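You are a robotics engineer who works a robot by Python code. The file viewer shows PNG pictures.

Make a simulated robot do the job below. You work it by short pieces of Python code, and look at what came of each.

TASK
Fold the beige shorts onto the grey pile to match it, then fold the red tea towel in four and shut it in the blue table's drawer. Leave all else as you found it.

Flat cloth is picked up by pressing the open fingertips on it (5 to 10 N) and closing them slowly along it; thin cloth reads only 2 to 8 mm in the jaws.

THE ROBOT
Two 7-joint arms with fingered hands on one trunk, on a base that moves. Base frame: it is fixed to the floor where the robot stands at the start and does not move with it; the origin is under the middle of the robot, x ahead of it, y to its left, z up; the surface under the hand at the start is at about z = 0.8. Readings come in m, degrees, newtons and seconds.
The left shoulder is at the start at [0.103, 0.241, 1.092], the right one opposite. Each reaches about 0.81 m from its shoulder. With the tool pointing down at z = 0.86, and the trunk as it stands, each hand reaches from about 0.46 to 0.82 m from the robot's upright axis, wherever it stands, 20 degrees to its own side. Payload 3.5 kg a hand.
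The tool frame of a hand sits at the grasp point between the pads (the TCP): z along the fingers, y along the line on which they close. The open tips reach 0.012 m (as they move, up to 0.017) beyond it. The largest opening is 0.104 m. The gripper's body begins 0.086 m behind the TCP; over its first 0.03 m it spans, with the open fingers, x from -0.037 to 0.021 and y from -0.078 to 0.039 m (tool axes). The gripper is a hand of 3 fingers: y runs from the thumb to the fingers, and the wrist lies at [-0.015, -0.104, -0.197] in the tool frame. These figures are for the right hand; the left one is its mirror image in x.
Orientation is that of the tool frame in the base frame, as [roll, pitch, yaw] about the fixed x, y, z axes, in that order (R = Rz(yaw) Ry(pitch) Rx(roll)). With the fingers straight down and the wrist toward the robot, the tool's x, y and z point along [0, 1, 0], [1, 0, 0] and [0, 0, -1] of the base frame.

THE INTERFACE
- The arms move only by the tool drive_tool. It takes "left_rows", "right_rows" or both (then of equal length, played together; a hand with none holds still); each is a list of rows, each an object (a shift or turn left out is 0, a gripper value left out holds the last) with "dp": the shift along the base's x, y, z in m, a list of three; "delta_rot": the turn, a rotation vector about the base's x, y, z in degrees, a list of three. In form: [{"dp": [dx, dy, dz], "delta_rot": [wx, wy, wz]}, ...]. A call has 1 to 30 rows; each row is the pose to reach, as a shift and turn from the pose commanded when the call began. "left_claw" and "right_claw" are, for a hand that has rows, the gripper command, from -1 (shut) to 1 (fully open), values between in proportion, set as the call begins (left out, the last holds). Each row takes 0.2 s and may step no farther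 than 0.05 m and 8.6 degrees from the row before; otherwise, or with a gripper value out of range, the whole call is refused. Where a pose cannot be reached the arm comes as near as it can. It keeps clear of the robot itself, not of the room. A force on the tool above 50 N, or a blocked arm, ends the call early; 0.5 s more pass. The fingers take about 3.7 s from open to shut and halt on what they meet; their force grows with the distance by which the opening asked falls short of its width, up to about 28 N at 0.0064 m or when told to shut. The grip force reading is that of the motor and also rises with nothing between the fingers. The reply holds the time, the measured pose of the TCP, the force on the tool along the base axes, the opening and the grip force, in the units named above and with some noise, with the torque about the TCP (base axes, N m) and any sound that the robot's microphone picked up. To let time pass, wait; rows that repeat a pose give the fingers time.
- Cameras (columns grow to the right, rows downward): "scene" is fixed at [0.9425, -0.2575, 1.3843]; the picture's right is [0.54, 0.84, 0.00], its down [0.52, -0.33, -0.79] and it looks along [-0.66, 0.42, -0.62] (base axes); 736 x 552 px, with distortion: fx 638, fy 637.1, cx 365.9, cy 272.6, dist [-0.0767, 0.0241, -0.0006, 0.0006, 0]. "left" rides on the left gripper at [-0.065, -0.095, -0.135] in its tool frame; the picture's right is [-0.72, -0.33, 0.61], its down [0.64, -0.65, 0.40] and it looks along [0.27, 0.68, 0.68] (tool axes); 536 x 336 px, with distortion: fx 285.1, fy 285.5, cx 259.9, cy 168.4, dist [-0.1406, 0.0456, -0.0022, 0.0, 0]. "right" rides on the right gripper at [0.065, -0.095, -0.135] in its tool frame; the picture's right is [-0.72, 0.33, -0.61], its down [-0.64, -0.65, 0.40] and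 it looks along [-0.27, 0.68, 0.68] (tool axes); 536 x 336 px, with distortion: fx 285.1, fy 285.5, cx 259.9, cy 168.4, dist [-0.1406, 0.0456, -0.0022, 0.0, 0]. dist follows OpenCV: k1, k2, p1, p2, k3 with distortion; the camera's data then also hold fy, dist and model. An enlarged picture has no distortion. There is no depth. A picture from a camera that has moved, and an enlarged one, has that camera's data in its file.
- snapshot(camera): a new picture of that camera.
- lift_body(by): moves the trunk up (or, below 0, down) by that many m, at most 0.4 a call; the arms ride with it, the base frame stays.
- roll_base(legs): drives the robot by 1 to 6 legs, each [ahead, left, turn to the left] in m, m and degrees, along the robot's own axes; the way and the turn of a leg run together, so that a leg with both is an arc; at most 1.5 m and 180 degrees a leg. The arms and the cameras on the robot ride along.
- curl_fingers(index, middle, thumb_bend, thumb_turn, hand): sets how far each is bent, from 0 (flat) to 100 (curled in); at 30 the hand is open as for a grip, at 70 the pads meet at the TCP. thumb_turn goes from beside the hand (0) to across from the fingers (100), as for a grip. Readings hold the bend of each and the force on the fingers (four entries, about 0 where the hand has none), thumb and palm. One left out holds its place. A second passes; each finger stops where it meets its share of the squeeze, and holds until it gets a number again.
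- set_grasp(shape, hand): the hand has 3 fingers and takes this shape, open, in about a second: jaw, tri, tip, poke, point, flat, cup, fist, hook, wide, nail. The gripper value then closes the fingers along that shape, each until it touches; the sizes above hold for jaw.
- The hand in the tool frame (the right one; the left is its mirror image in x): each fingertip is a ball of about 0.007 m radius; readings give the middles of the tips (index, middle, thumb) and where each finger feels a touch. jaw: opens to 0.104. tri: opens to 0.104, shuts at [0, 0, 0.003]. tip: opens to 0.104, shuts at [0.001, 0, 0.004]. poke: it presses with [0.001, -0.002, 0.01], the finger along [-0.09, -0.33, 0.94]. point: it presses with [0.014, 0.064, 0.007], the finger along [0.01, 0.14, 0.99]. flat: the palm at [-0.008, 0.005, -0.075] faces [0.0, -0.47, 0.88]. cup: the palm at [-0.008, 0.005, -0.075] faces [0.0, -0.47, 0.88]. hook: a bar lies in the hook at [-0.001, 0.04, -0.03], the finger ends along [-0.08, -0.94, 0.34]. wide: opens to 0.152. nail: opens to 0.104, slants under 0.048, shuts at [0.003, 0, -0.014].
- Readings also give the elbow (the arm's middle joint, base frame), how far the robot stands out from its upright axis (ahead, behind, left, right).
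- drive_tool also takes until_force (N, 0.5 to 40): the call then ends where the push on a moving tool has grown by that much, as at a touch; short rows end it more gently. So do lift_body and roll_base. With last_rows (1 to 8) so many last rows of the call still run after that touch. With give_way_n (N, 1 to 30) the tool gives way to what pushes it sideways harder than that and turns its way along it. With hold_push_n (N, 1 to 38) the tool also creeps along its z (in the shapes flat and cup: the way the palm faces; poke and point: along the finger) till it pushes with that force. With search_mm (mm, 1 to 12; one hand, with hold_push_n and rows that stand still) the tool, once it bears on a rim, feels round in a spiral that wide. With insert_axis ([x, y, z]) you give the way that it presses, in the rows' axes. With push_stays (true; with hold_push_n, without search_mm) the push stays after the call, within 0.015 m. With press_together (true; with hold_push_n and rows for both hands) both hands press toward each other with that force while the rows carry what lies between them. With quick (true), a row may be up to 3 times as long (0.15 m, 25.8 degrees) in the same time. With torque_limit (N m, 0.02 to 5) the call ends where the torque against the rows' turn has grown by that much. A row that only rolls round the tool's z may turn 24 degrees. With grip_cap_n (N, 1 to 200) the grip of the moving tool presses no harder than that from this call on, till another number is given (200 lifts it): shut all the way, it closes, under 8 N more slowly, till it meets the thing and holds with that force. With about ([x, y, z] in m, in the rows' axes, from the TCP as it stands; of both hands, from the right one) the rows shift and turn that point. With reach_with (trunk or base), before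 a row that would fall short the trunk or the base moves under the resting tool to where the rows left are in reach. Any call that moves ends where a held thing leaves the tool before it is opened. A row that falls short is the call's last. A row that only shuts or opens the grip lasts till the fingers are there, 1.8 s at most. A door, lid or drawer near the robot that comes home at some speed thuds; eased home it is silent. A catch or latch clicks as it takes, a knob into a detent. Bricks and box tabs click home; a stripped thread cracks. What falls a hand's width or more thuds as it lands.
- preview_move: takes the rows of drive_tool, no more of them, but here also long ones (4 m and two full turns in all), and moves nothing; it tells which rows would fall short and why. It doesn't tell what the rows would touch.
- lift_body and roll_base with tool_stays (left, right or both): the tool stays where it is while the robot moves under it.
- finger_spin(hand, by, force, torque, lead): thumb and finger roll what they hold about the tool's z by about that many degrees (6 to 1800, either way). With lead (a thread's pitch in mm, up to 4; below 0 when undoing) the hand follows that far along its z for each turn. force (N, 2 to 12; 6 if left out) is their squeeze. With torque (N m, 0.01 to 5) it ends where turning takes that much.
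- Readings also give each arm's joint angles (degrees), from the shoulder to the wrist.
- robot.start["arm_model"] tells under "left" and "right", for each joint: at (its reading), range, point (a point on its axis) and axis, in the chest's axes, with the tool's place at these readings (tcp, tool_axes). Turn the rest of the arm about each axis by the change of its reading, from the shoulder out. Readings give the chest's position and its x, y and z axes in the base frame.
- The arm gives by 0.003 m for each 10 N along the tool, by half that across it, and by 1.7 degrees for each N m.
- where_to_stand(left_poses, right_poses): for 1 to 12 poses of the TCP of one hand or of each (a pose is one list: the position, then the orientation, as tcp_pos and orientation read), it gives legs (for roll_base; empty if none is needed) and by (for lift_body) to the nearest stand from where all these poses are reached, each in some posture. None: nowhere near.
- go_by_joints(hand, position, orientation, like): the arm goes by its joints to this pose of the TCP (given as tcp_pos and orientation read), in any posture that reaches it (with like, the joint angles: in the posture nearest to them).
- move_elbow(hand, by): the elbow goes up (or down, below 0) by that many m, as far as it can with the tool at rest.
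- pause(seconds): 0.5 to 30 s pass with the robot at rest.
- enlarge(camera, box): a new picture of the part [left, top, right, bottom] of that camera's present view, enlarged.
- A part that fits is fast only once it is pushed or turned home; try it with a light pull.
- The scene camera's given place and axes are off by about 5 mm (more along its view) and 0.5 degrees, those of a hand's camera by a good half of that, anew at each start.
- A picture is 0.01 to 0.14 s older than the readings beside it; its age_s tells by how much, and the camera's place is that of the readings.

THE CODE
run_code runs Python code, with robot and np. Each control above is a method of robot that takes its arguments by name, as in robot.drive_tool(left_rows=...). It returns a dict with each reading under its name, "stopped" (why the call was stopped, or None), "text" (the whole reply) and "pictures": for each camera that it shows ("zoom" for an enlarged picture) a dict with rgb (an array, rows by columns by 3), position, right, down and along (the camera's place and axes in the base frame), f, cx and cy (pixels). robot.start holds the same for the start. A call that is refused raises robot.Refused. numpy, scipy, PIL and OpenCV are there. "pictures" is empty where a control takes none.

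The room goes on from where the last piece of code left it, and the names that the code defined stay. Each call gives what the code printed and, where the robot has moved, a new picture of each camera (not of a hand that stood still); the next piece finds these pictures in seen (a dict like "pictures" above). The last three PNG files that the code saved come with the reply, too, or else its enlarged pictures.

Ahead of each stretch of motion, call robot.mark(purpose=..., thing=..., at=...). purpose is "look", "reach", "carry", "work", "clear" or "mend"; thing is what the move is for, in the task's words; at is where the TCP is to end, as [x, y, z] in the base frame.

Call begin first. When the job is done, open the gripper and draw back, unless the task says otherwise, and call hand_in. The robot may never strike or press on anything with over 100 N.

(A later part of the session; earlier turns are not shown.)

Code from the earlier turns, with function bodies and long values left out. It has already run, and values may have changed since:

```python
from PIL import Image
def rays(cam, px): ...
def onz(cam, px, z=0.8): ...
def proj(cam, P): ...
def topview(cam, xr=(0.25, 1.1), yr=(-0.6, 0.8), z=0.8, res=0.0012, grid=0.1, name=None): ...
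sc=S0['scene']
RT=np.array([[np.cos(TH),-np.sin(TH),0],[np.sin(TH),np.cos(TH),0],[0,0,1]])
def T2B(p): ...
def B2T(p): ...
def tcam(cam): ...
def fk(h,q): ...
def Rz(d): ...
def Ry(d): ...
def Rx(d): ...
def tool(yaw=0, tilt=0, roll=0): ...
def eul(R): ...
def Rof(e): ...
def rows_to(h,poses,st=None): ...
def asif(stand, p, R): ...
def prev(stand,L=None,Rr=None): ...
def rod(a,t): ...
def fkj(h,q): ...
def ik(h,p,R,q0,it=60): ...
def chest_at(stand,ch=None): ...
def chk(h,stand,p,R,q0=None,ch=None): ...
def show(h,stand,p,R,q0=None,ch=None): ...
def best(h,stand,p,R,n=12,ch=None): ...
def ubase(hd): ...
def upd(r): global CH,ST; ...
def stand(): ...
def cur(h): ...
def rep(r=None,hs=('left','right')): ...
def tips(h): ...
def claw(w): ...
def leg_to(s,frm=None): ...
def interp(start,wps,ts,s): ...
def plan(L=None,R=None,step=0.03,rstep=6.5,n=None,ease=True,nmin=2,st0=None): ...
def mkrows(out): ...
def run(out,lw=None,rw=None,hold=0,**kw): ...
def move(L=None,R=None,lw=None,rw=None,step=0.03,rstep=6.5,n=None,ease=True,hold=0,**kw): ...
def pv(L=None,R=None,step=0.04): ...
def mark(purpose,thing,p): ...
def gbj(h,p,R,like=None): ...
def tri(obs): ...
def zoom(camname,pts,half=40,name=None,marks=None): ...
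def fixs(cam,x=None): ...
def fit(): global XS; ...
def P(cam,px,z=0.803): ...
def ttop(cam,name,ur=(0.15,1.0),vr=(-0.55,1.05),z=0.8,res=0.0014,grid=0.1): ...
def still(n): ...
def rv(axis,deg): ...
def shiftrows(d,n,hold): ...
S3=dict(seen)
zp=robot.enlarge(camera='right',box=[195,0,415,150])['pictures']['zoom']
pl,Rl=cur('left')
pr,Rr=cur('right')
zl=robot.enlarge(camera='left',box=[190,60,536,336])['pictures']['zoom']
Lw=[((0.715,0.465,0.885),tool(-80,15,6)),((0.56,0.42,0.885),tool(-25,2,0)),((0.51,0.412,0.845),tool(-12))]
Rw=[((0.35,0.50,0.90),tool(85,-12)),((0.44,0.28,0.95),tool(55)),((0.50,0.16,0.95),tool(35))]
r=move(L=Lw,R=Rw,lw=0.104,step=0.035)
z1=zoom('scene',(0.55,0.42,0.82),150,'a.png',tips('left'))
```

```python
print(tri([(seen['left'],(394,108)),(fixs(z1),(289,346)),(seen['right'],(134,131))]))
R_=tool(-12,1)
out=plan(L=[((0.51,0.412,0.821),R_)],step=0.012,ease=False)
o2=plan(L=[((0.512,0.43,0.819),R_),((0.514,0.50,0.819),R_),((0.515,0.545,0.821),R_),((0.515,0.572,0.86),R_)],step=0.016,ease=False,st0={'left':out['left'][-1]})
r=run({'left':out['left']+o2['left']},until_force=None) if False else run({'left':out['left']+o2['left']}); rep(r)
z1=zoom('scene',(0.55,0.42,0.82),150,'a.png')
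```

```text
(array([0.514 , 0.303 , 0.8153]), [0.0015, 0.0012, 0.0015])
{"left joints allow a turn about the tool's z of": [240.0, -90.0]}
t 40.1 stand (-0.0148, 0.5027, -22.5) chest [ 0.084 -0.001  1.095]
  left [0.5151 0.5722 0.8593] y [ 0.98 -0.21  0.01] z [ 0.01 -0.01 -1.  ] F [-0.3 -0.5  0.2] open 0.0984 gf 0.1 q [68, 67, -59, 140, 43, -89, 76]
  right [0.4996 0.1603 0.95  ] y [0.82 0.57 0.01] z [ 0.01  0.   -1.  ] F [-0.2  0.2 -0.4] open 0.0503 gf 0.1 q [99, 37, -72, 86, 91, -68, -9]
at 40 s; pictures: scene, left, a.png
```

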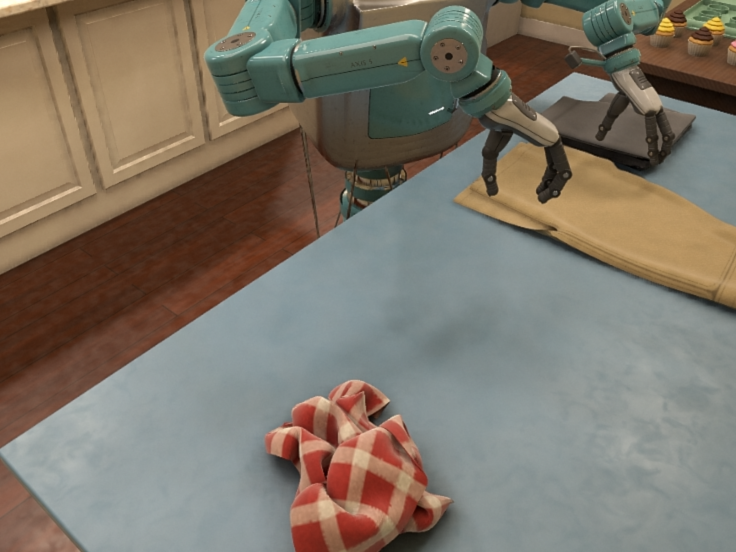

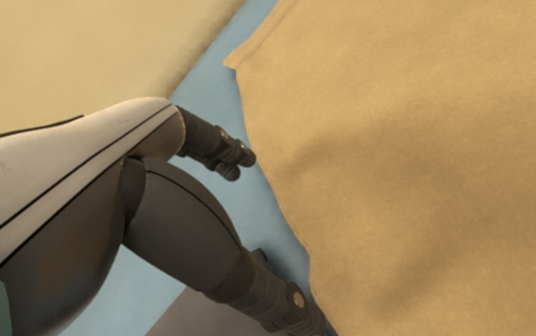

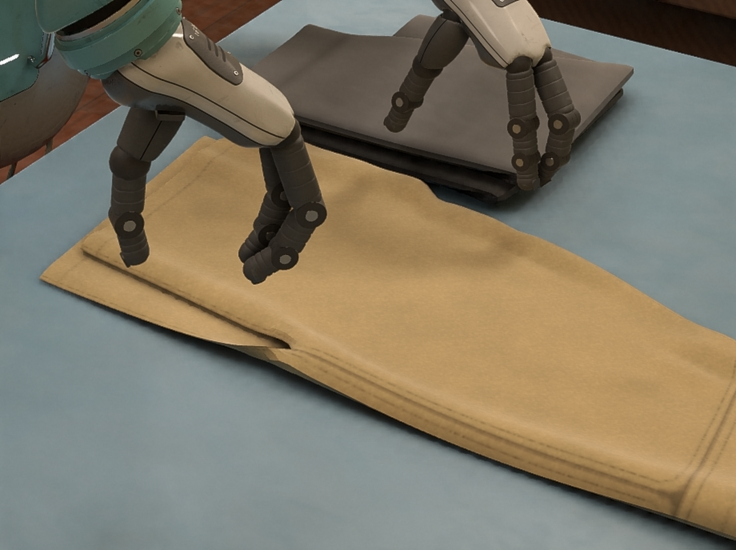

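```python
S4={c:robot.snapshot(camera=c)['pictures'][c] for c in ('scene','left','right')}
zr=robot.enlarge(camera='right',box=[190,15,330,145])['pictures']['zoom']
Image.fromarray(zr['rgb']).save('a.png')
zl=robot.enlarge(camera='left',box=[190,0,330,100])['pictures']['zoom']
Image.fromarray(zl['rgb']).save('b.png')
ttop(S4['right'],'c.png',ur=(0.4,0.9),vr=(0.22,0.65),z=0.81,res=0.0007,grid=0.05)
# trunk: panel corners seen from three stands
def torobot(cam,s):
    c=tcam(fixs(cam)); Q=Rz(-s[2]); c['position']=Q@(c['position']-np.array([s[0],s[1],0]))
    for k in ('right','down','along'): c[k]=Q@c[k]
    return c
sts=[(0.001,0,-18.5),(-0.016,0.18,-18.0),(-0.0148,0.502,-22.5)]
for nm,px in [('BL',[(169,255),(254,202),(370,137)]),('BR',[(289,223),(356,172),(458,112)]),('TL',[(152,151),(247,104),None]),('TR',[(286,118),(359,80),(463,35)])]:
    p,e=tri([(torobot(sc,s),q) for s,q in zip(sts,px) if q]); print(nm,T2B(p),e)
# pile
print(tri([(fixs(z1),(633,67)),(zp,(448,143))]), tri([(fixs(sc),(525,124)),(zp,(86,144)),(S3['right'],(221,62))]))
```

```text
BL [ 0.151  -0.1021  0.8262] [0.0024, 0.0008, 0.0028]
BR [0.2106 0.0635 0.8633] [0.0039, 0.0028, 0.0028]
TL [ 0.1547 -0.0958  0.9992] [0.0002, 0.0002]
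TR [0.1495 0.1031 0.9942] [0.0009, 0.0013, 0.0004]
(array([0.5523, 0.885 , 0.8273]), [0.0001, 0.0001]) (array([0.2925, 0.602 , 0.8251]), [0.0006, 0.0017, 0.0016])
at 40 s; pictures: a.png, b.png, c.png
```

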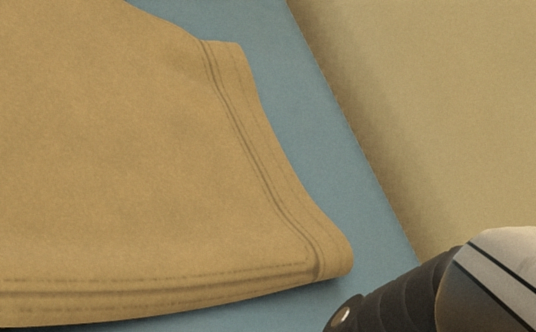

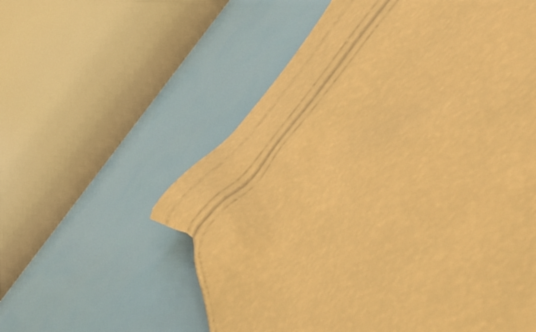

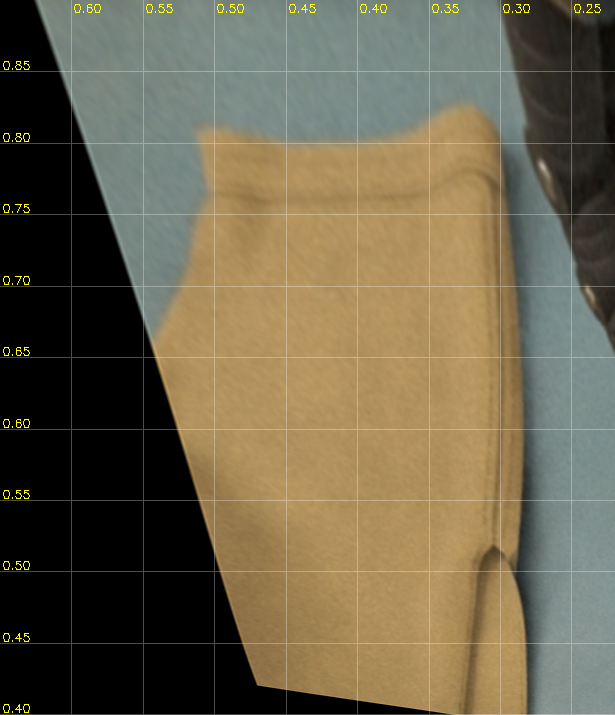

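```python
print(tri([(zr,(241,43)),(zl,(150,217))]), tri([(zr,(199,39)),(zl,(193,236))]))
print(P(zr,[[352,268],[343,238],[300,192],[268,125],[320,283],[200,308]],0.81))
print(P(zl,[[233,135],[330,0]],0.81))
qL=np.array([85,25,-60,50,80,-60,10.]); qR=qL.copy()
for s in [(0.045,0.39,0),(0.045,0.33,0),(0.03,0.36,10),(0.03,0.42,-10)]:
    for yaw in (15,25):
        show('left',s,(0.775,0.455,0.815),tool(-yaw),qL); show('right',s,(0.78,0.335,0.815),tool(yaw),qR)
def wts(L=None,R=None):
    kw={}
    if L: kw['left_poses']=[T2B(p).tolist()+eul(RT@r).tolist() for p,r in L]
    if R: kw['right_poses']=[T2B(p).tolist()+eul(RT@r).tolist() for p,r in R]
    r=robot.where_to_stand(**kw); print(r['text']); return r
r=wts(L=[((0.775,0.455,0.815),tool(-25))],R=[((0.78,0.335,0.815),tool(25))])
```

```text
(array([0.7976, 0.4986, 0.8205]), [0.0001, 0.0001]) (array([0.7554, 0.4953, 0.818 ]), [0.0011, 0.0011])
[[0.8155 0.3042 0.81  ]
 [0.8225 0.3303 0.81  ]
 [0.7971 0.3706 0.81  ]
 [0.7976 0.4309 0.81  ]
 [0.7702 0.2942 0.81  ]
 [0.6529 0.2851 0.81  ]]
[[0.8049 0.4446 0.81  ]
 [0.8117 0.3698 0.81  ]]
l (0.045, 0.39, 0) [0.78 0.46 0.82] err 0.000 mg 31 [ 88.   8. -73.  49.  53. -57.  28.] elb [0.44 0.65 1.02] wr [0.68 0.5  1.01]
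r (0.045, 0.39, 0) [0.78 0.34 0.82] err 0.000 mg 28 [ 89.   5. -73.  44.  53. -56.  27.] elb [0.44 0.15 1.02] wr [0.68 0.29 1.01]
l (0.045, 0.39, 0) [0.78 0.46 0.82] err 0.000 mg 32 [ 88.   9. -70.  46.  60. -55.  11.] elb [0.44 0.65 1.02] wr [0.69 0.51 1.01]
r (0.045, 0.39, 0) [0.78 0.34 0.82] err 0.000 mg 28 [ 89.   5. -70.  41.  61. -54.  10.] elb [0.44 0.15 1.02] wr [0.69 0.28 1.01]
l (0.045, 0.33, 0) [0.78 0.46 0.82] err 0.000 mg 40 [ 87.  17. -71.  55.  55. -57.  24.] elb [0.43 0.63 1.01] wr [0.68 0.5  1.01]
r (0.045, 0.33, 0) [0.78 0.34 0.82] err 0.000 mg 15 [ 91.  -8. -74.  27.  54. -53.  24.] elb [0.44 0.16 1.04] wr [0.68 0.29 1.01]
l (0.045, 0.33, 0) [0.78 0.46 0.82] err 0.000 mg 40 [ 86.  17. -68.  52.  62. -56.   7.] elb [0.43 0.63 1.01] wr [0.69 0.51 1.01]
r (0.045, 0.33, 0) [0.78 0.34 0.82] err 0.000 mg 14 [ 92.  -9. -71.  22.  63. -50.   6.] elb [0.44 0.16 1.04] wr [0.69 0.28 1.01]
l (0.03, 0.36, 10) [0.78 0.46 0.82] err 0.028 mg 15 [ 94.  -8. -91.  28.  76. -44.  16.] elb [0.39 0.6  1.04] wr [0.65 0.5  1.  ]
r (0.03, 0.36, 10) [0.78 0.34 0.82] err 0.000 mg 43 [ 87.  20. -72.  57.  50. -60.  35.] elb [0.47 0.12 1.01] wr [0.68 0.29 1.01]
l (0.03, 0.36, 10) [0.78 0.46 0.82] err 0.037 mg 14 [ 92.  -9. -80.  23.  77. -47.  -5.] elb [0.39 0.59 1.03] wr [0.65 0.51 1.  ]
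r (0.03, 0.36, 10) [0.78 0.34 0.82] err 0.000 mg 43 [ 86.  20. -69.  55.  57. -57.  20.] elb [0.47 0.11 1.01] wr [0.69 0.28 1.01]
l (0.03, 0.42, -10) [0.78 0.46 0.82] err 0.000 mg 45 [ 86.  22. -72.  60.  50. -60.  36.] elb [0.46 0.68 1.01] wr [0.68 0.5  1.01]
r (0.03, 0.42, -10) [0.78 0.34 0.82] err 0.038 mg 14 [ 94.  -9. -92.  27.  76. -44.  17.] elb [0.39 0.19 1.04] wr [0.65 0.29 1.  ]
l (0.03, 0.42, -10) [0.78 0.46 0.82] err 0.000 mg 46 [ 86.  23. -69.  58.  57. -57.  21.] elb [0.46 0.68 1.01] wr [0.69 0.51 1.01]
r (0.03, 0.42, -10) [0.78 0.34 0.82] err 0.046 mg 13 [ 91. -10. -81.  22.  77. -46.  -3.] elb [0.39 0.2  1.03] wr [0.65 0.28 0.99]
legs: [[0.225, -0.15, 0.0], [0.0, 0.0, 30.0]]
by: 0.1
at 40 s; pictures: scene
```

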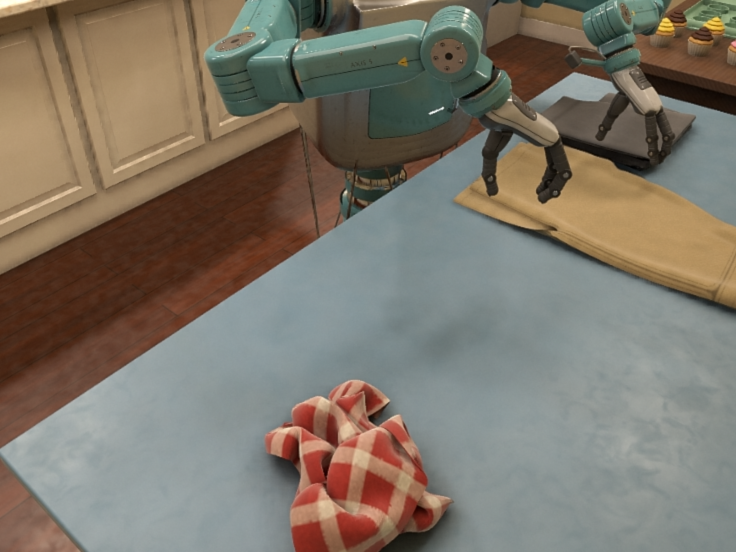

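```python
print('cabinet foot',P(S4['scene'],[[0,275],[298,136]],0.0))
s3=(0.042,0.39,0); YW=22
GL=np.array([0.784,0.451,0.815]); GR=np.array([0.790,0.329,0.815])
def pit(d,R): return Ry(-d)@R
qa=show('left',s3,GL,tool(-YW,-2),qL); qb=show('right',s3,GR,tool(YW,-2),qR)
for s,u,z,t in [(s3,0.66,1.05,25),(s3,0.56,1.29,50),((-0.2,0.70,0),0.32,1.29,50),((-0.2,0.70,0),0.57,1.05,35),((-0.2,0.70,0),0.353,0.845,30)]:
    qa=show('left',s,(u,s[1]+0.072,z),pit(t,tool(-YW)),qa); qb=show('right',s,(u,s[1]-0.072,z),pit(t,tool(YW)),qb)
def before(s_new,p,R):
    s0=stand(); Q=Rz(s0[2]-s_new[2])
    return Q@(np.array(p)-np.array([s_new[0],s_new[1],0]))+np.array([s0[0],s0[1],0]), Q@R
Lp=before(s3,GL+[-0.02,0.008,0.085],tool(-YW,-2)); Rp=before(s3,GR+[-0.02,-0.008,0.085],tool(YW,-2))
print(Lp[0],Rp[0]); pv([Lp],[Rp])
```

```text
cabinet foot [[-1.2996 -0.0337  0.    ]
 [-1.2458  1.4293  0.    ]]
l (0.042, 0.39, 0) [0.78 0.45 0.82] err 0.000 mg 24 [ 91.   1. -70.  32.  62. -54.   8.] elb [0.44 0.61 1.03] wr [0.7  0.5  1.02]
r (0.042, 0.39, 0) [0.79 0.33 0.82] err 0.000 mg 21 [ 92.  -2. -69.  24.  64. -53.   3.] elb [0.44 0.19 1.04] wr [0.71 0.28 1.02]
l (0.042, 0.39, 0) [0.66 0.46 1.05] err 0.000 mg 34 [106.  33. -73. 110.  45. -76.  52.] elb [0.41 0.77 1.11] wr [0.49 0.52 1.19]
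r (0.042, 0.39, 0) [0.66 0.32 1.05] err 0.000 mg 34 [106.  33. -74. 110.  45. -76.  52.] elb [0.41 0.01 1.11] wr [0.49 0.26 1.19]
l (0.042, 0.39, 0) [0.56 0.46 1.29] err 0.000 mg 26 [134.  33. -66. 118.  50. -88.  54.] elb [0.37 0.77 1.24] wr [0.35 0.52 1.35]
r (0.042, 0.39, 0) [0.56 0.32 1.29] err 0.000 mg 26 [134.  33. -66. 118.  50. -88.  54.] elb [0.37 0.01 1.24] wr [0.35 0.26 1.35]
l (-0.2, 0.7, 0) [0.32 0.77 1.29] err 0.000 mg 26 [134.  33. -66. 118.  50. -87.  54.] elb [0.13 1.08 1.24] wr [0.11 0.83 1.35]
r (-0.2, 0.7, 0) [0.32 0.63 1.29] err 0.000 mg 26 [134.  33. -67. 118.  50. -87.  54.] elb [0.13 0.32 1.24] wr [0.11 0.57 1.35]
l (-0.2, 0.7, 0) [0.57 0.77 1.05] err 0.000 mg 44 [102.  21. -74.  74.  35. -51.  38.] elb [0.19 1.02 1.09] wr [0.38 0.83 1.16]
r (-0.2, 0.7, 0) [0.57 0.63 1.05] err 0.000 mg 44 [102.  21. -74.  74.  35. -51.  38.] elb [0.2  0.38 1.09] wr [0.38 0.57 1.16]
l (-0.2, 0.7, 0) [0.35 0.77 0.84] err 0.000 mg 19 [ 67.  37. -76. 125.  -0. -74.  61.] elb [0.11 1.1  0.94] wr [0.18 0.83 0.97]
r (-0.2, 0.7, 0) [0.35 0.63 0.84] err 0.000 mg 19 [ 67.  36. -76. 125.  -1. -75.  61.] elb [0.12 0.3  0.94] wr [0.18 0.57 0.97]
[0.6786 0.2902 0.9   ] [0.6314 0.1604 0.9   ]
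11 every row is in reach
at 40 s; pictures: scene
```

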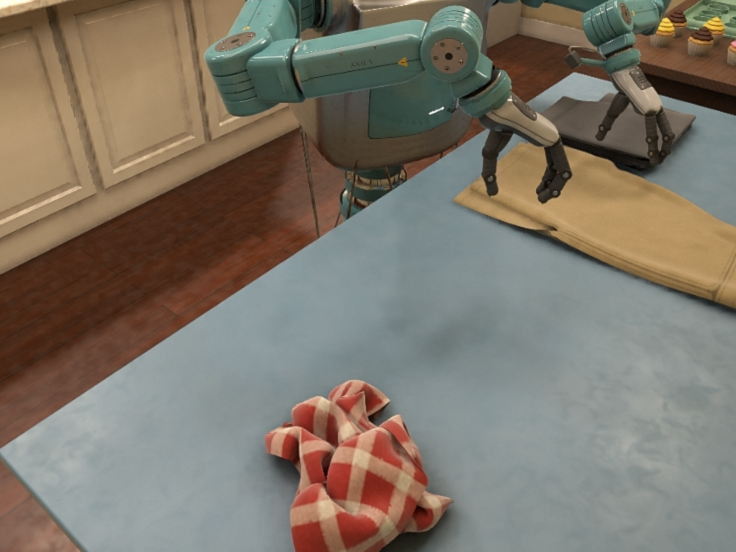

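```python
mark('reach','beige shorts',GL)
r=upd(robot.roll_base(legs=[leg_to(s3)],tool_stays='both')); rep(r)
if not r['stopped']:
    Lw=[((0.66,0.515,0.89),tool(-18)),(GL+[-0.004,0.002,0.05],tool(-YW,-2))]; Rw=[((0.66,0.255,0.92),tool(28)),(GR+[-0.004,-0.002,0.05],tool(YW,-2))]
    pv(Lw,Rw)
    r=move(L=Lw,R=Rw,lw=0.054,rw=0.054,step=0.035); rep(r)
```

```text
t 43.9 stand (0.0429, 0.388, 0.1) chest [0.082 0.002 1.097]
  left [0.5151 0.5751 0.8598] y [ 0.98 -0.2   0.02] z [ 0.02 -0.01 -1.  ] F [ 0.1 -0.1 -0.1] open 0.0984 gf 0.1 q [70, 56, -62, 136, 44, -84, 60]
  right [0.5017 0.1636 0.95  ] y [0.82 0.58 0.  ] z [ 0.01 -0.   -1.  ] F [ 1.2 -0.3 -0.3] open 0.0503 gf 0.0 q [95, 73, -68, 132, 81, -68, 26]
11 every row is in reach
{"left joints allow a turn about the tool's z of": [10.0, -40.0], "right joints allow a turn about the tool's z of": [40.0, -10.0]}
t 46.8 stand (0.0429, 0.388, 0.1) chest [0.083 0.002 1.097]
  left [0.7804 0.4527 0.865 ] y [ 0.93 -0.37 -0.03] z [-0.03  0.01 -1.  ] F [ 0.1 -0.1  0.2] open 0.0529 gf 0.1 q [92, 2, -62, 38, 56, -62, 9]
  right [0.7862 0.3272 0.8645] y [ 0.92  0.38 -0.03] z [-0.03 -0.01 -1.  ] F [-0.1  0.1  0.4] open 0.0529 gf 0.0 q [96, 4, -74, 36, 68, -58, 10]
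at 47 s; pictures: scene, right, left
```

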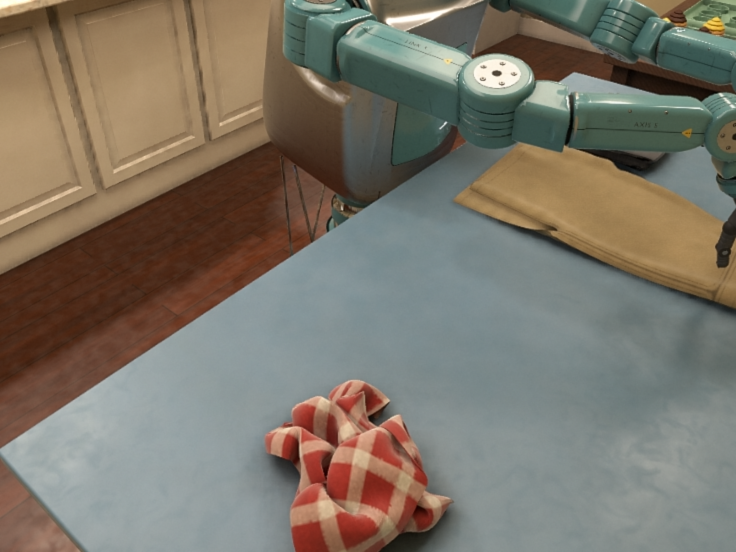

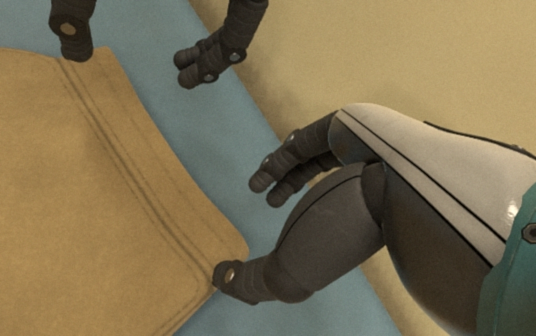

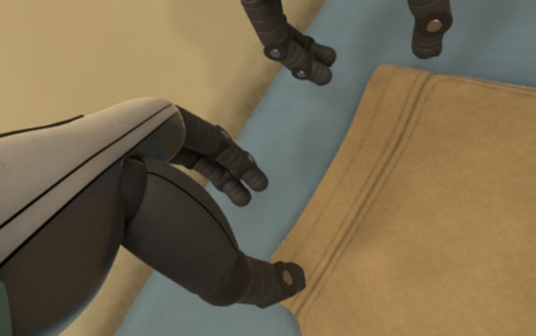

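```python
print(tri([(seen['right'],(107,46)),(zr,(241,43)),(zl,(150,217))]))
print(tri([(seen['right'],(247,252)),(seen['left'],(377,67))]))
ttop(seen['right'],'a.png',ur=(0.68,0.88),vr=(0.26,0.54),z=0.812,res=0.0004,grid=0.02)
ttop(seen['left'],'b.png',ur=(0.68,0.88),vr=(0.26,0.54),z=0.812,res=0.0004,grid=0.02)
print(tips('left'),tips('right'))
```

```text
(array([0.7947, 0.498 , 0.8213]), [0.0014, 0.0014, 0.0009])
(array([0.8122, 0.3012, 0.8105]), [0.0014, 0.0014])
[[0.8099 0.4336 0.8592]
 [0.816  0.4501 0.8597]
 [0.7477 0.4662 0.8626]] [[0.8151 0.3452 0.8588]
 [0.8216 0.3297 0.8586]
 [0.7546 0.3142 0.8618]]
at 47 s; pictures: a.png, b.png
```

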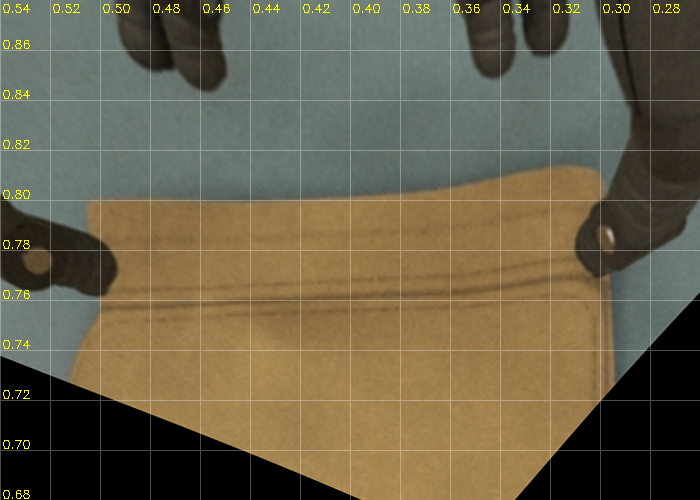

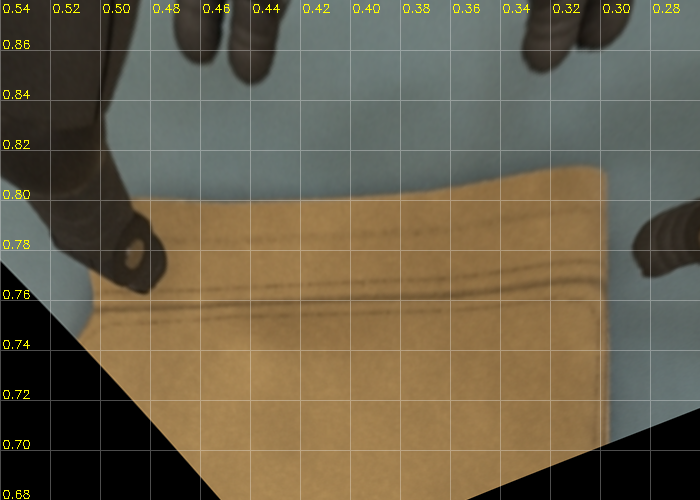

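```python
GL=np.array([0.784,0.451,0.819]); GR=np.array([0.792,0.329,0.819])
r=move(L=[(GL,tool(-YW,-2))],R=[(GR,tool(YW,-2))],n=4,ease=False)
r=upd(robot.drive_tool(left_rows=still(9),right_rows=still(9),hold_push_n=7)); rep(r)
print(tips('left'),tips('right'))
```

```text
{'left_mean force': [0.82, 0.11, 4.97], 'right_mean force': [1.3, 1.01, 4.91], "left joints allow a turn about the tool's z of": [0.0, -40.0], "right joints allow a turn about the tool's z of": [30.0, 0.0]}
t 50.8 stand (0.0429, 0.388, 0.1) chest [0.082 0.002 1.097]
  left [0.783  0.4514 0.8143] y [ 0.93 -0.37 -0.03] z [-0.03  0.02 -1.  ] F [1.7 0.5 6.7] open 0.0536 gf 0.0 q [89, -1, -62, 29, 55, -56, 5]
  right [0.7906 0.3295 0.8146] y [ 0.93  0.37 -0.04] z [-0.04 -0.02 -1.  ] F [2.3 0.6 6.2] open 0.054 gf 0.0 q [93, -3, -72, 20, 69, -52, 2]
[[0.8124 0.4324 0.8085]
 [0.8185 0.4489 0.8091]
 [0.7512 0.4637 0.8116]] [[0.8195 0.3472 0.8085]
 [0.8259 0.3317 0.8084]
 [0.7579 0.3166 0.8138]]
at 51 s; pictures: scene, right, left
```

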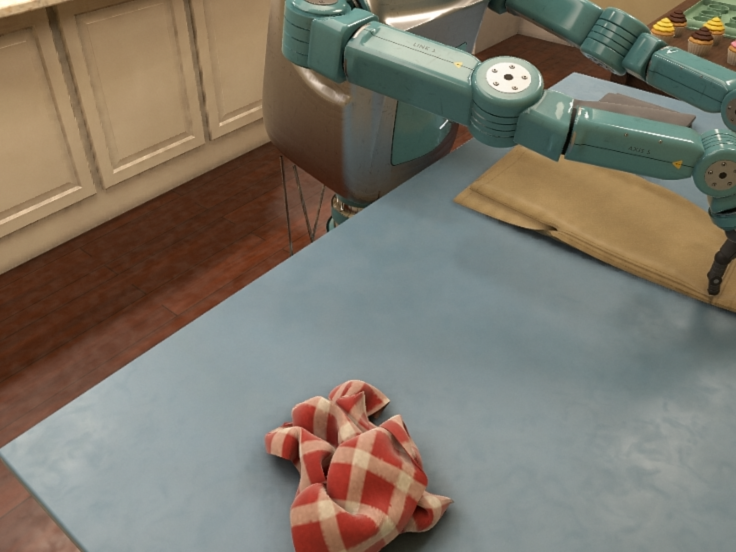

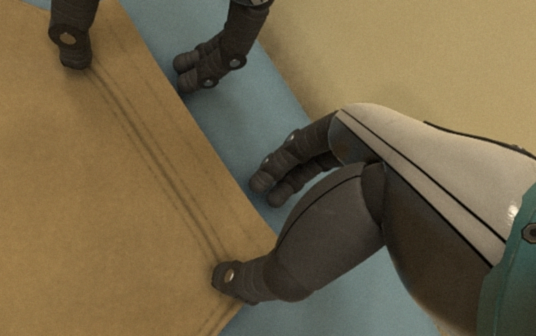

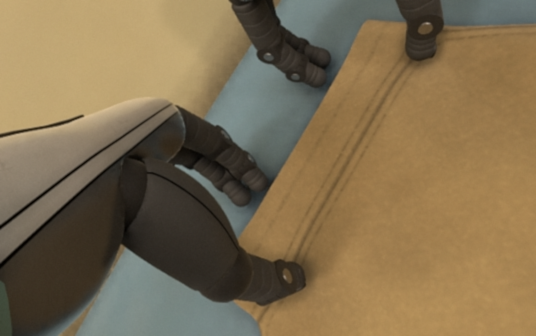

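```python
r=upd(robot.drive_tool(left_rows=shiftrows([-0.021,0.0085,0],10,3),right_rows=shiftrows([-0.021,-0.0085,0],10,3),left_claw=-1,right_claw=-1,hold_push_n=7)); rep(r)
print(tips('left'),tips('right'))
za=robot.enlarge(camera='right',box=[20,0,200,120])['pictures']['zoom']
zb=robot.enlarge(camera='left',box=[310,0,490,120])['pictures']['zoom']
```

```text
{'left_mean force': [3.55, -3.06, 7.16], 'right_mean force': [0.19, 4.18, 7.62], "left joints allow a turn about the tool's z of": [20.0, -50.0], "right joints allow a turn about the tool's z of": [50.0, -20.0]}
t 54.0 stand (0.0429, 0.388, 0.1) chest [0.082 0.002 1.097]
  left [0.7623 0.4573 0.8158] y [ 0.93 -0.37 -0.03] z [-0.02  0.01 -1.  ] F [ 2.4 -4.4  6.5] open 0.0 gf 28.3 q [84, 7, -63, 48, 51, -60, 14]
  right [0.7706 0.3241 0.8172] y [ 0.93  0.37 -0.03] z [-0.03 -0.01 -1.  ] F [1.1 3.7 7.5] open 0.0 gf 28.0 q [90, 8, -75, 44, 63, -55, 16]
[[0.7619 0.4501 0.8118]
 [0.7689 0.4643 0.811 ]
 [0.7509 0.4607 0.8132]] [[0.7696 0.3309 0.8133]
 [0.7749 0.3127 0.8144]
 [0.7622 0.3213 0.8153]]
at 54 s; pictures: scene, right, left, 082_zoom.png, 083_zoom.png
```

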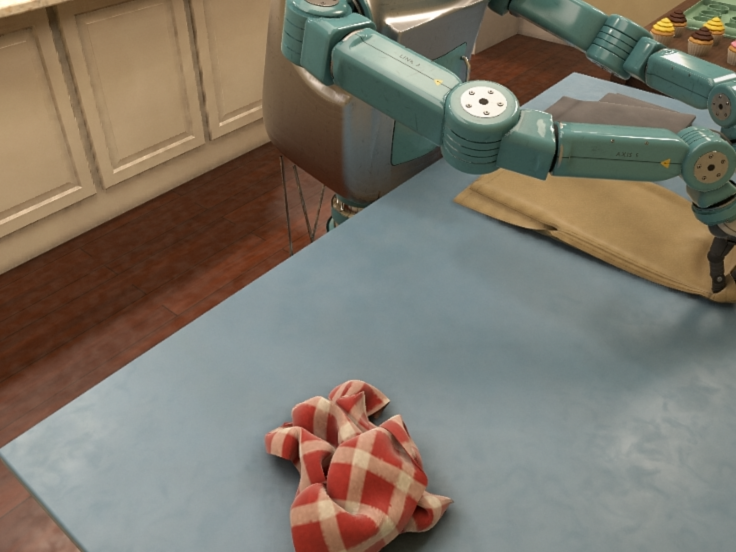

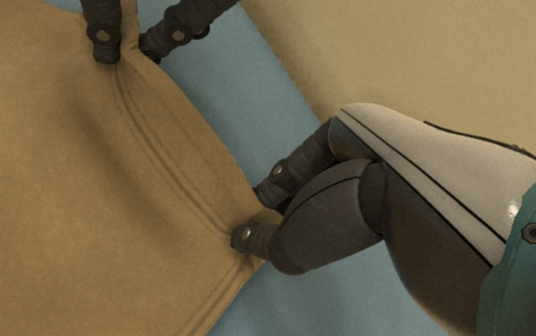

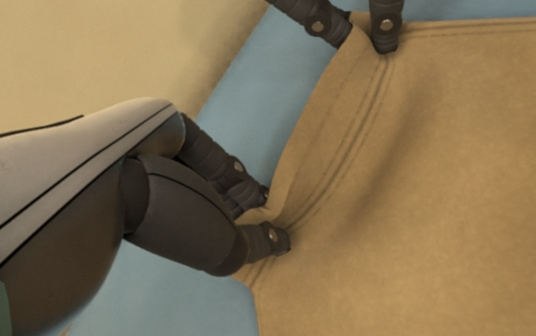

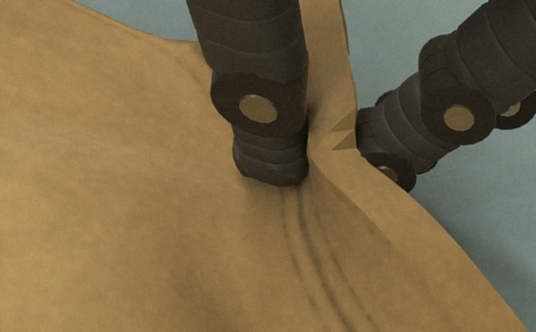

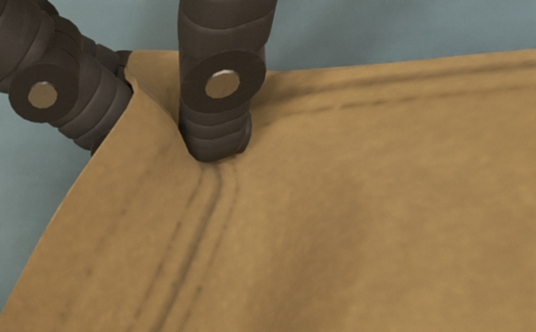

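```python
mark('carry','beige shorts',(0.353,0.77,0.845))
RL0=cur('left')[1]; RR0=cur('right')[1]
r=move(L=[((0.755,0.456,0.86),pit(4,RL0)),((0.715,0.456,0.95),pit(16,RL0))],R=[((0.76,0.325,0.86),pit(4,RR0)),((0.716,0.325,0.95),pit(16,RR0))],step=0.025); rep(r)
```

```text
{"left joints allow a turn about the tool's z of": [80.0, -110.0], "right joints allow a turn about the tool's z of": [110.0, -90.0]}
t 56.0 stand (0.0429, 0.388, 0.1) chest [0.082 0.002 1.097]
  left [0.7149 0.4581 0.9454] y [ 0.9  -0.37  0.23] z [ 0.25  0.02 -0.97] F [-0.6 -2.4  0. ] open 0.0 gf 27.8 q [87, 22, -62, 90, 39, -73, 35]
  right [0.7157 0.3223 0.944 ] y [0.9  0.37 0.23] z [ 0.25 -0.01 -0.97] F [ 1.   2.  -0.8] open 0.0 gf 27.6 q [96, 26, -75, 91, 46, -67, 44]
at 56 s; pictures: scene, right, left
```

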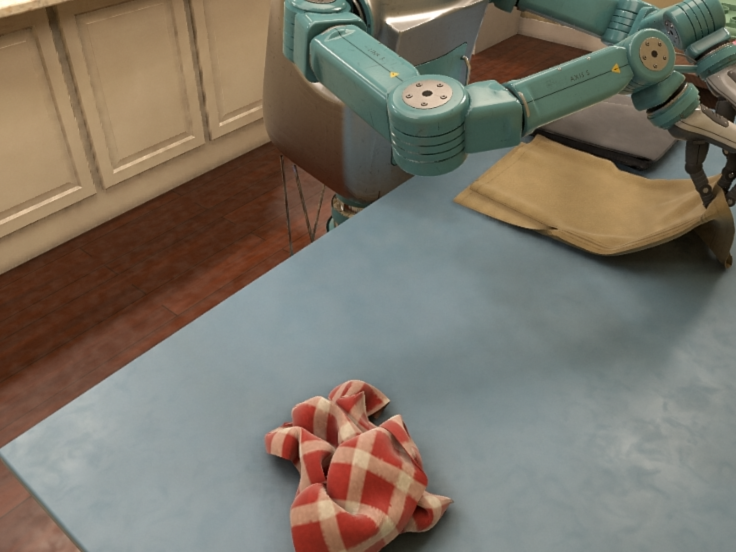

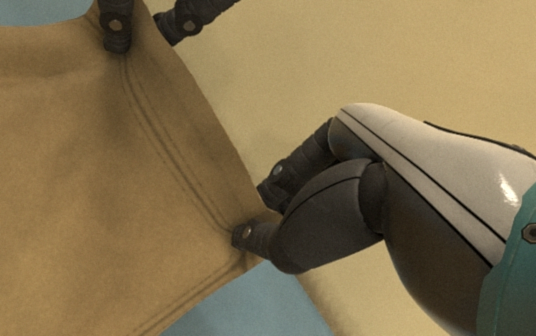

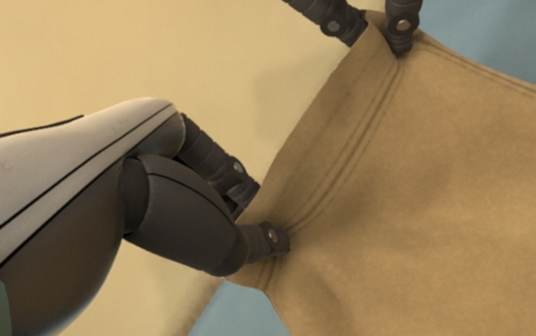

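```python
z1=robot.enlarge(camera='scene',box=[576,160,736,290])['pictures']['zoom']
print(proj(fixs(z1),T2B(np.r_[tips('left'),tips('right')])))
```

```text
[[732.7698  30.2861]
 [768.5323  15.715 ]
 [704.1193  12.1801]
 [627.701  174.7895]
 [628.9175 195.5717]
 [595.7559 177.2107]]
at 56 s; pictures: 087_zoom.png
```

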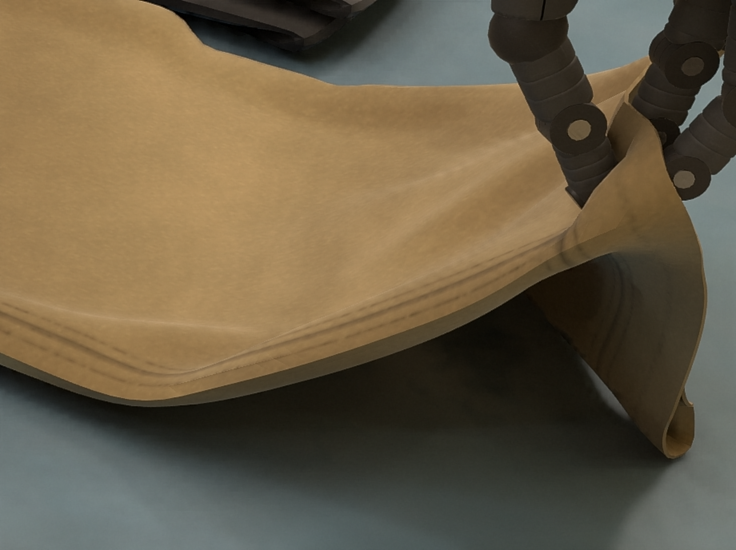

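```python
print(P(z1,[[676,456],[692,405],[685,395],[530,295],[150,405]],0.804))
print(P(z1,[[628,95]],0.955),P(z1,[[700,260]],0.9))
z2=robot.enlarge(camera='scene',box=[680,215,736,275])['pictures']['zoom']
im=z2['rgb'].astype(float); Image.fromarray(np.clip(255*(im/255)**0.55,0,255).astype(np.uint8)).save('a.png')
im=z1['rgb'].astype(float); Image.fromarray(np.clip(255*(im/255)**0.55,0,255).astype(np.uint8)).save('b.png')
```

```text
[[0.758  0.3994 0.804 ]
 [0.7536 0.4362 0.804 ]
 [0.7498 0.4412 0.804 ]
 [0.6838 0.4723 0.804 ]
 [0.5986 0.3058 0.804 ]]
[[0.7043 0.3518 0.955 ]] [[0.7421 0.3648 0.9   ]]
at 56 s; pictures: a.png, b.png
```

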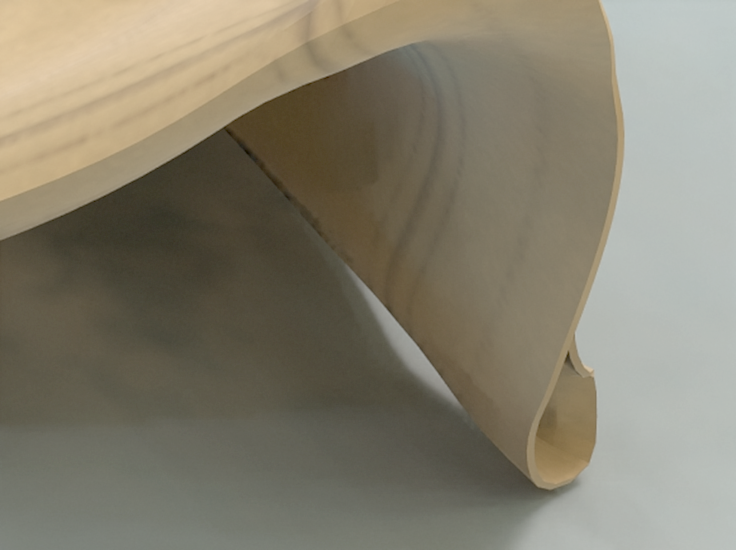

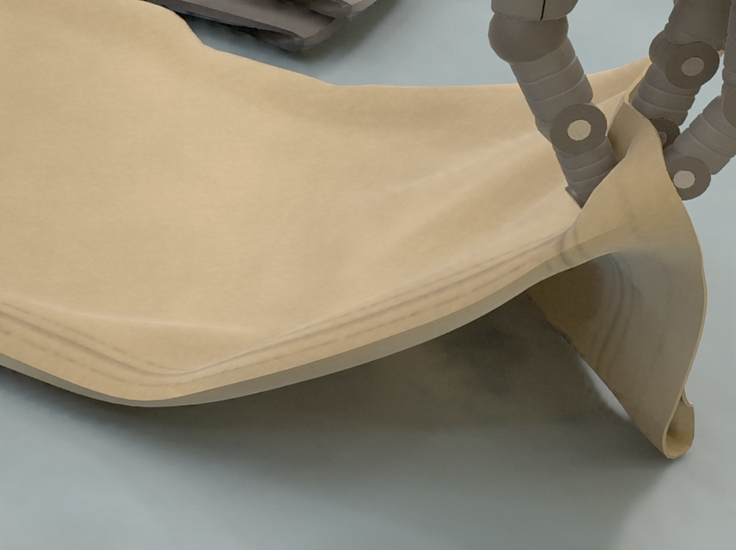

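```python
mark('mend','beige shorts',(0.752,0.457,0.82))
r=move(L=[((0.735,0.437,0.915),pit(11,RL0)),((0.748,0.432,0.865),pit(5,RL0))],R=[((0.742,0.304,0.915),pit(11,RR0)),((0.762,0.299,0.865),pit(5,RR0))],step=0.02); rep(r)
z1=robot.enlarge(camera='scene',box=[576,190,736,320])['pictures']['zoom']
```

```text
{"left joints allow a turn about the tool's z of": [40.0, -70.0], "right joints allow a turn about the tool's z of": [70.0, -40.0]}
t 57.9 stand (0.0429, 0.388, 0.1) chest [0.083 0.002 1.097]
  left [0.748  0.4321 0.8643] y [ 0.93 -0.38  0.05] z [ 0.06  0.01 -1.  ] F [ 0.2 -0.5  0.8] open 0.0 gf 27.8 q [85, 10, -63, 63, 45, -66, 25]
  right [0.7624 0.2987 0.8647] y [0.93 0.38 0.04] z [ 0.05 -0.01 -1.  ] F [-0.1  0.6 -0.2] open 0.0 gf 27.6 q [92, 19, -74, 63, 58, -59, 24]
at 58 s; pictures: scene, right, left, 090_zoom.png
```

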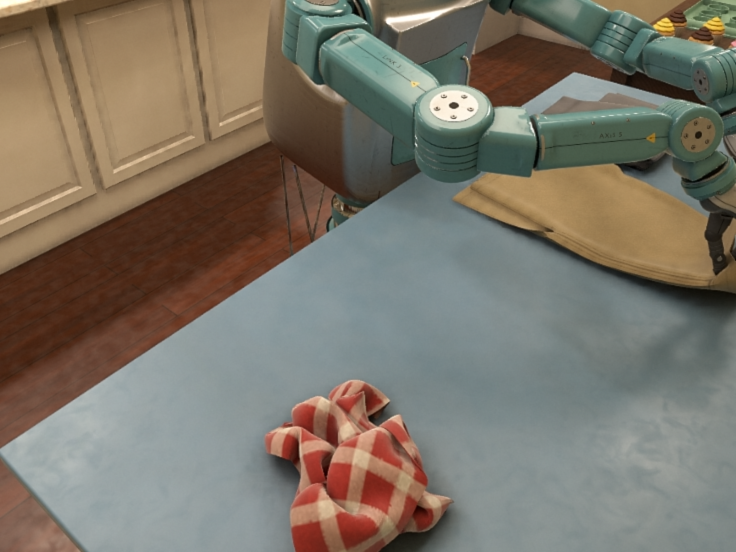

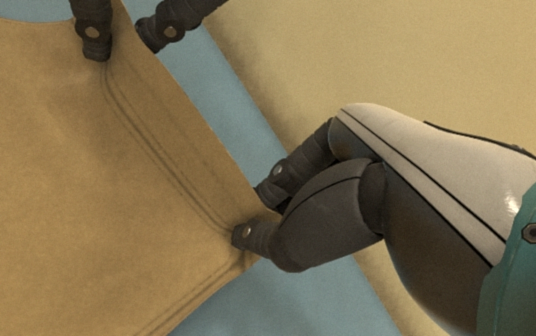

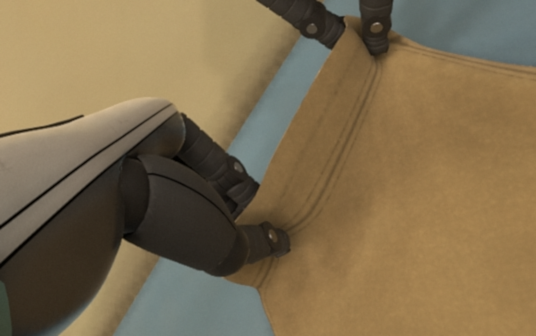

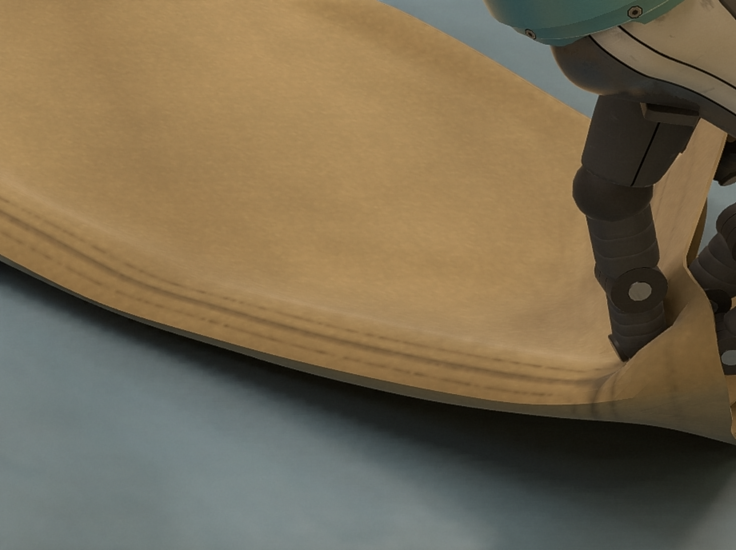

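```python
r=move(L=[((0.744,0.445,0.822),RL0)],R=[((0.768,0.314,0.823),RR0)],n=4,ease=False)
r=move(L=[((0.762,0.438,0.84),tool(-YW,-4))],lw=0.054,n=9); rep(r)
```

```text
{"left joints allow a turn about the tool's z of": [20.0, -50.0]}
t 61.5 stand (0.0429, 0.388, 0.1) chest [0.082 0.002 1.097]
  left [0.7622 0.4383 0.8396] y [ 0.93 -0.37 -0.07] z [-0.06  0.03 -1.  ] F [ 0.1 -0.   0.1] open 0.0536 gf 0.1 q [88, 2, -61, 43, 51, -64, 13]
  right [0.7679 0.3134 0.8235] y [ 0.93  0.37 -0.03] z [-0.03 -0.01 -1.  ] F [ 0.  -0.2  0.1] open 0.0 gf 28.4 q [90, 11, -74, 48, 62, -57, 17]
at 61 s; pictures: scene, right, left
```

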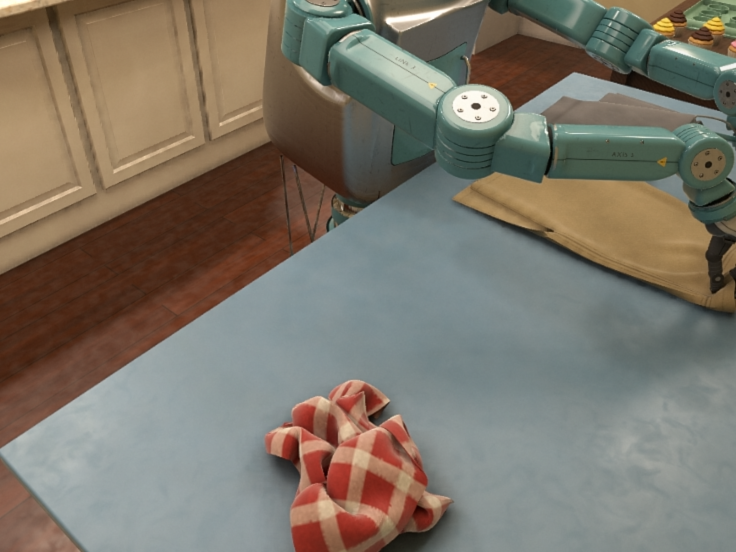

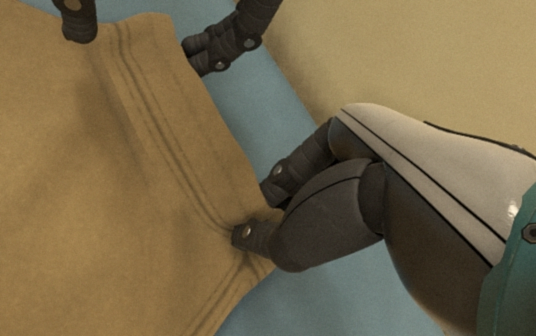

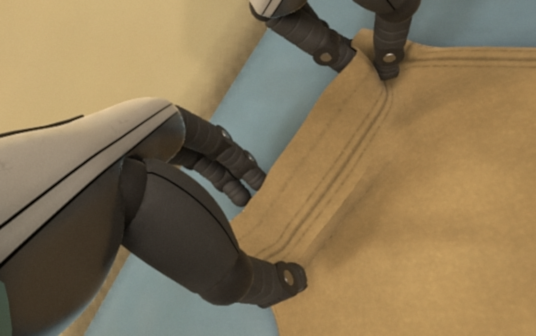

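```python
r=move(L=[((0.786,0.434,0.845),tool(-YW,-4))],n=3,ease=False); rep(r,['left'])
za=robot.enlarge(camera='right',box=[60,0,300,160])['pictures']['zoom']
zb=robot.enlarge(camera='left',box=[170,90,430,336])['pictures']['zoom']
z1=robot.enlarge(camera='scene',box=[616,210,736,330])['pictures']['zoom']
```

```text
{'left hand out of reach, approached as far as the arm can': 'row 3 (row 3: the arm is stretched; short by 0.004 m and 0.0 degrees)', "left joints allow a turn about the tool's z of": [0.0, -30.0]}
t 62.4 stand (0.0429, 0.388, 0.1) chest [0.082 0.002 1.097]
  left [0.7818 0.4344 0.8437] y [ 0.92 -0.38 -0.07] z [-0.07  0.02 -1.  ] F [-0.2 -0.   0.3] open 0.0536 gf 0.1 q [94, -8, -58, 17, 56, -58, 0]
at 62 s; pictures: scene, left, 096_zoom.png, 097_zoom.png, 098_zoom.png
```

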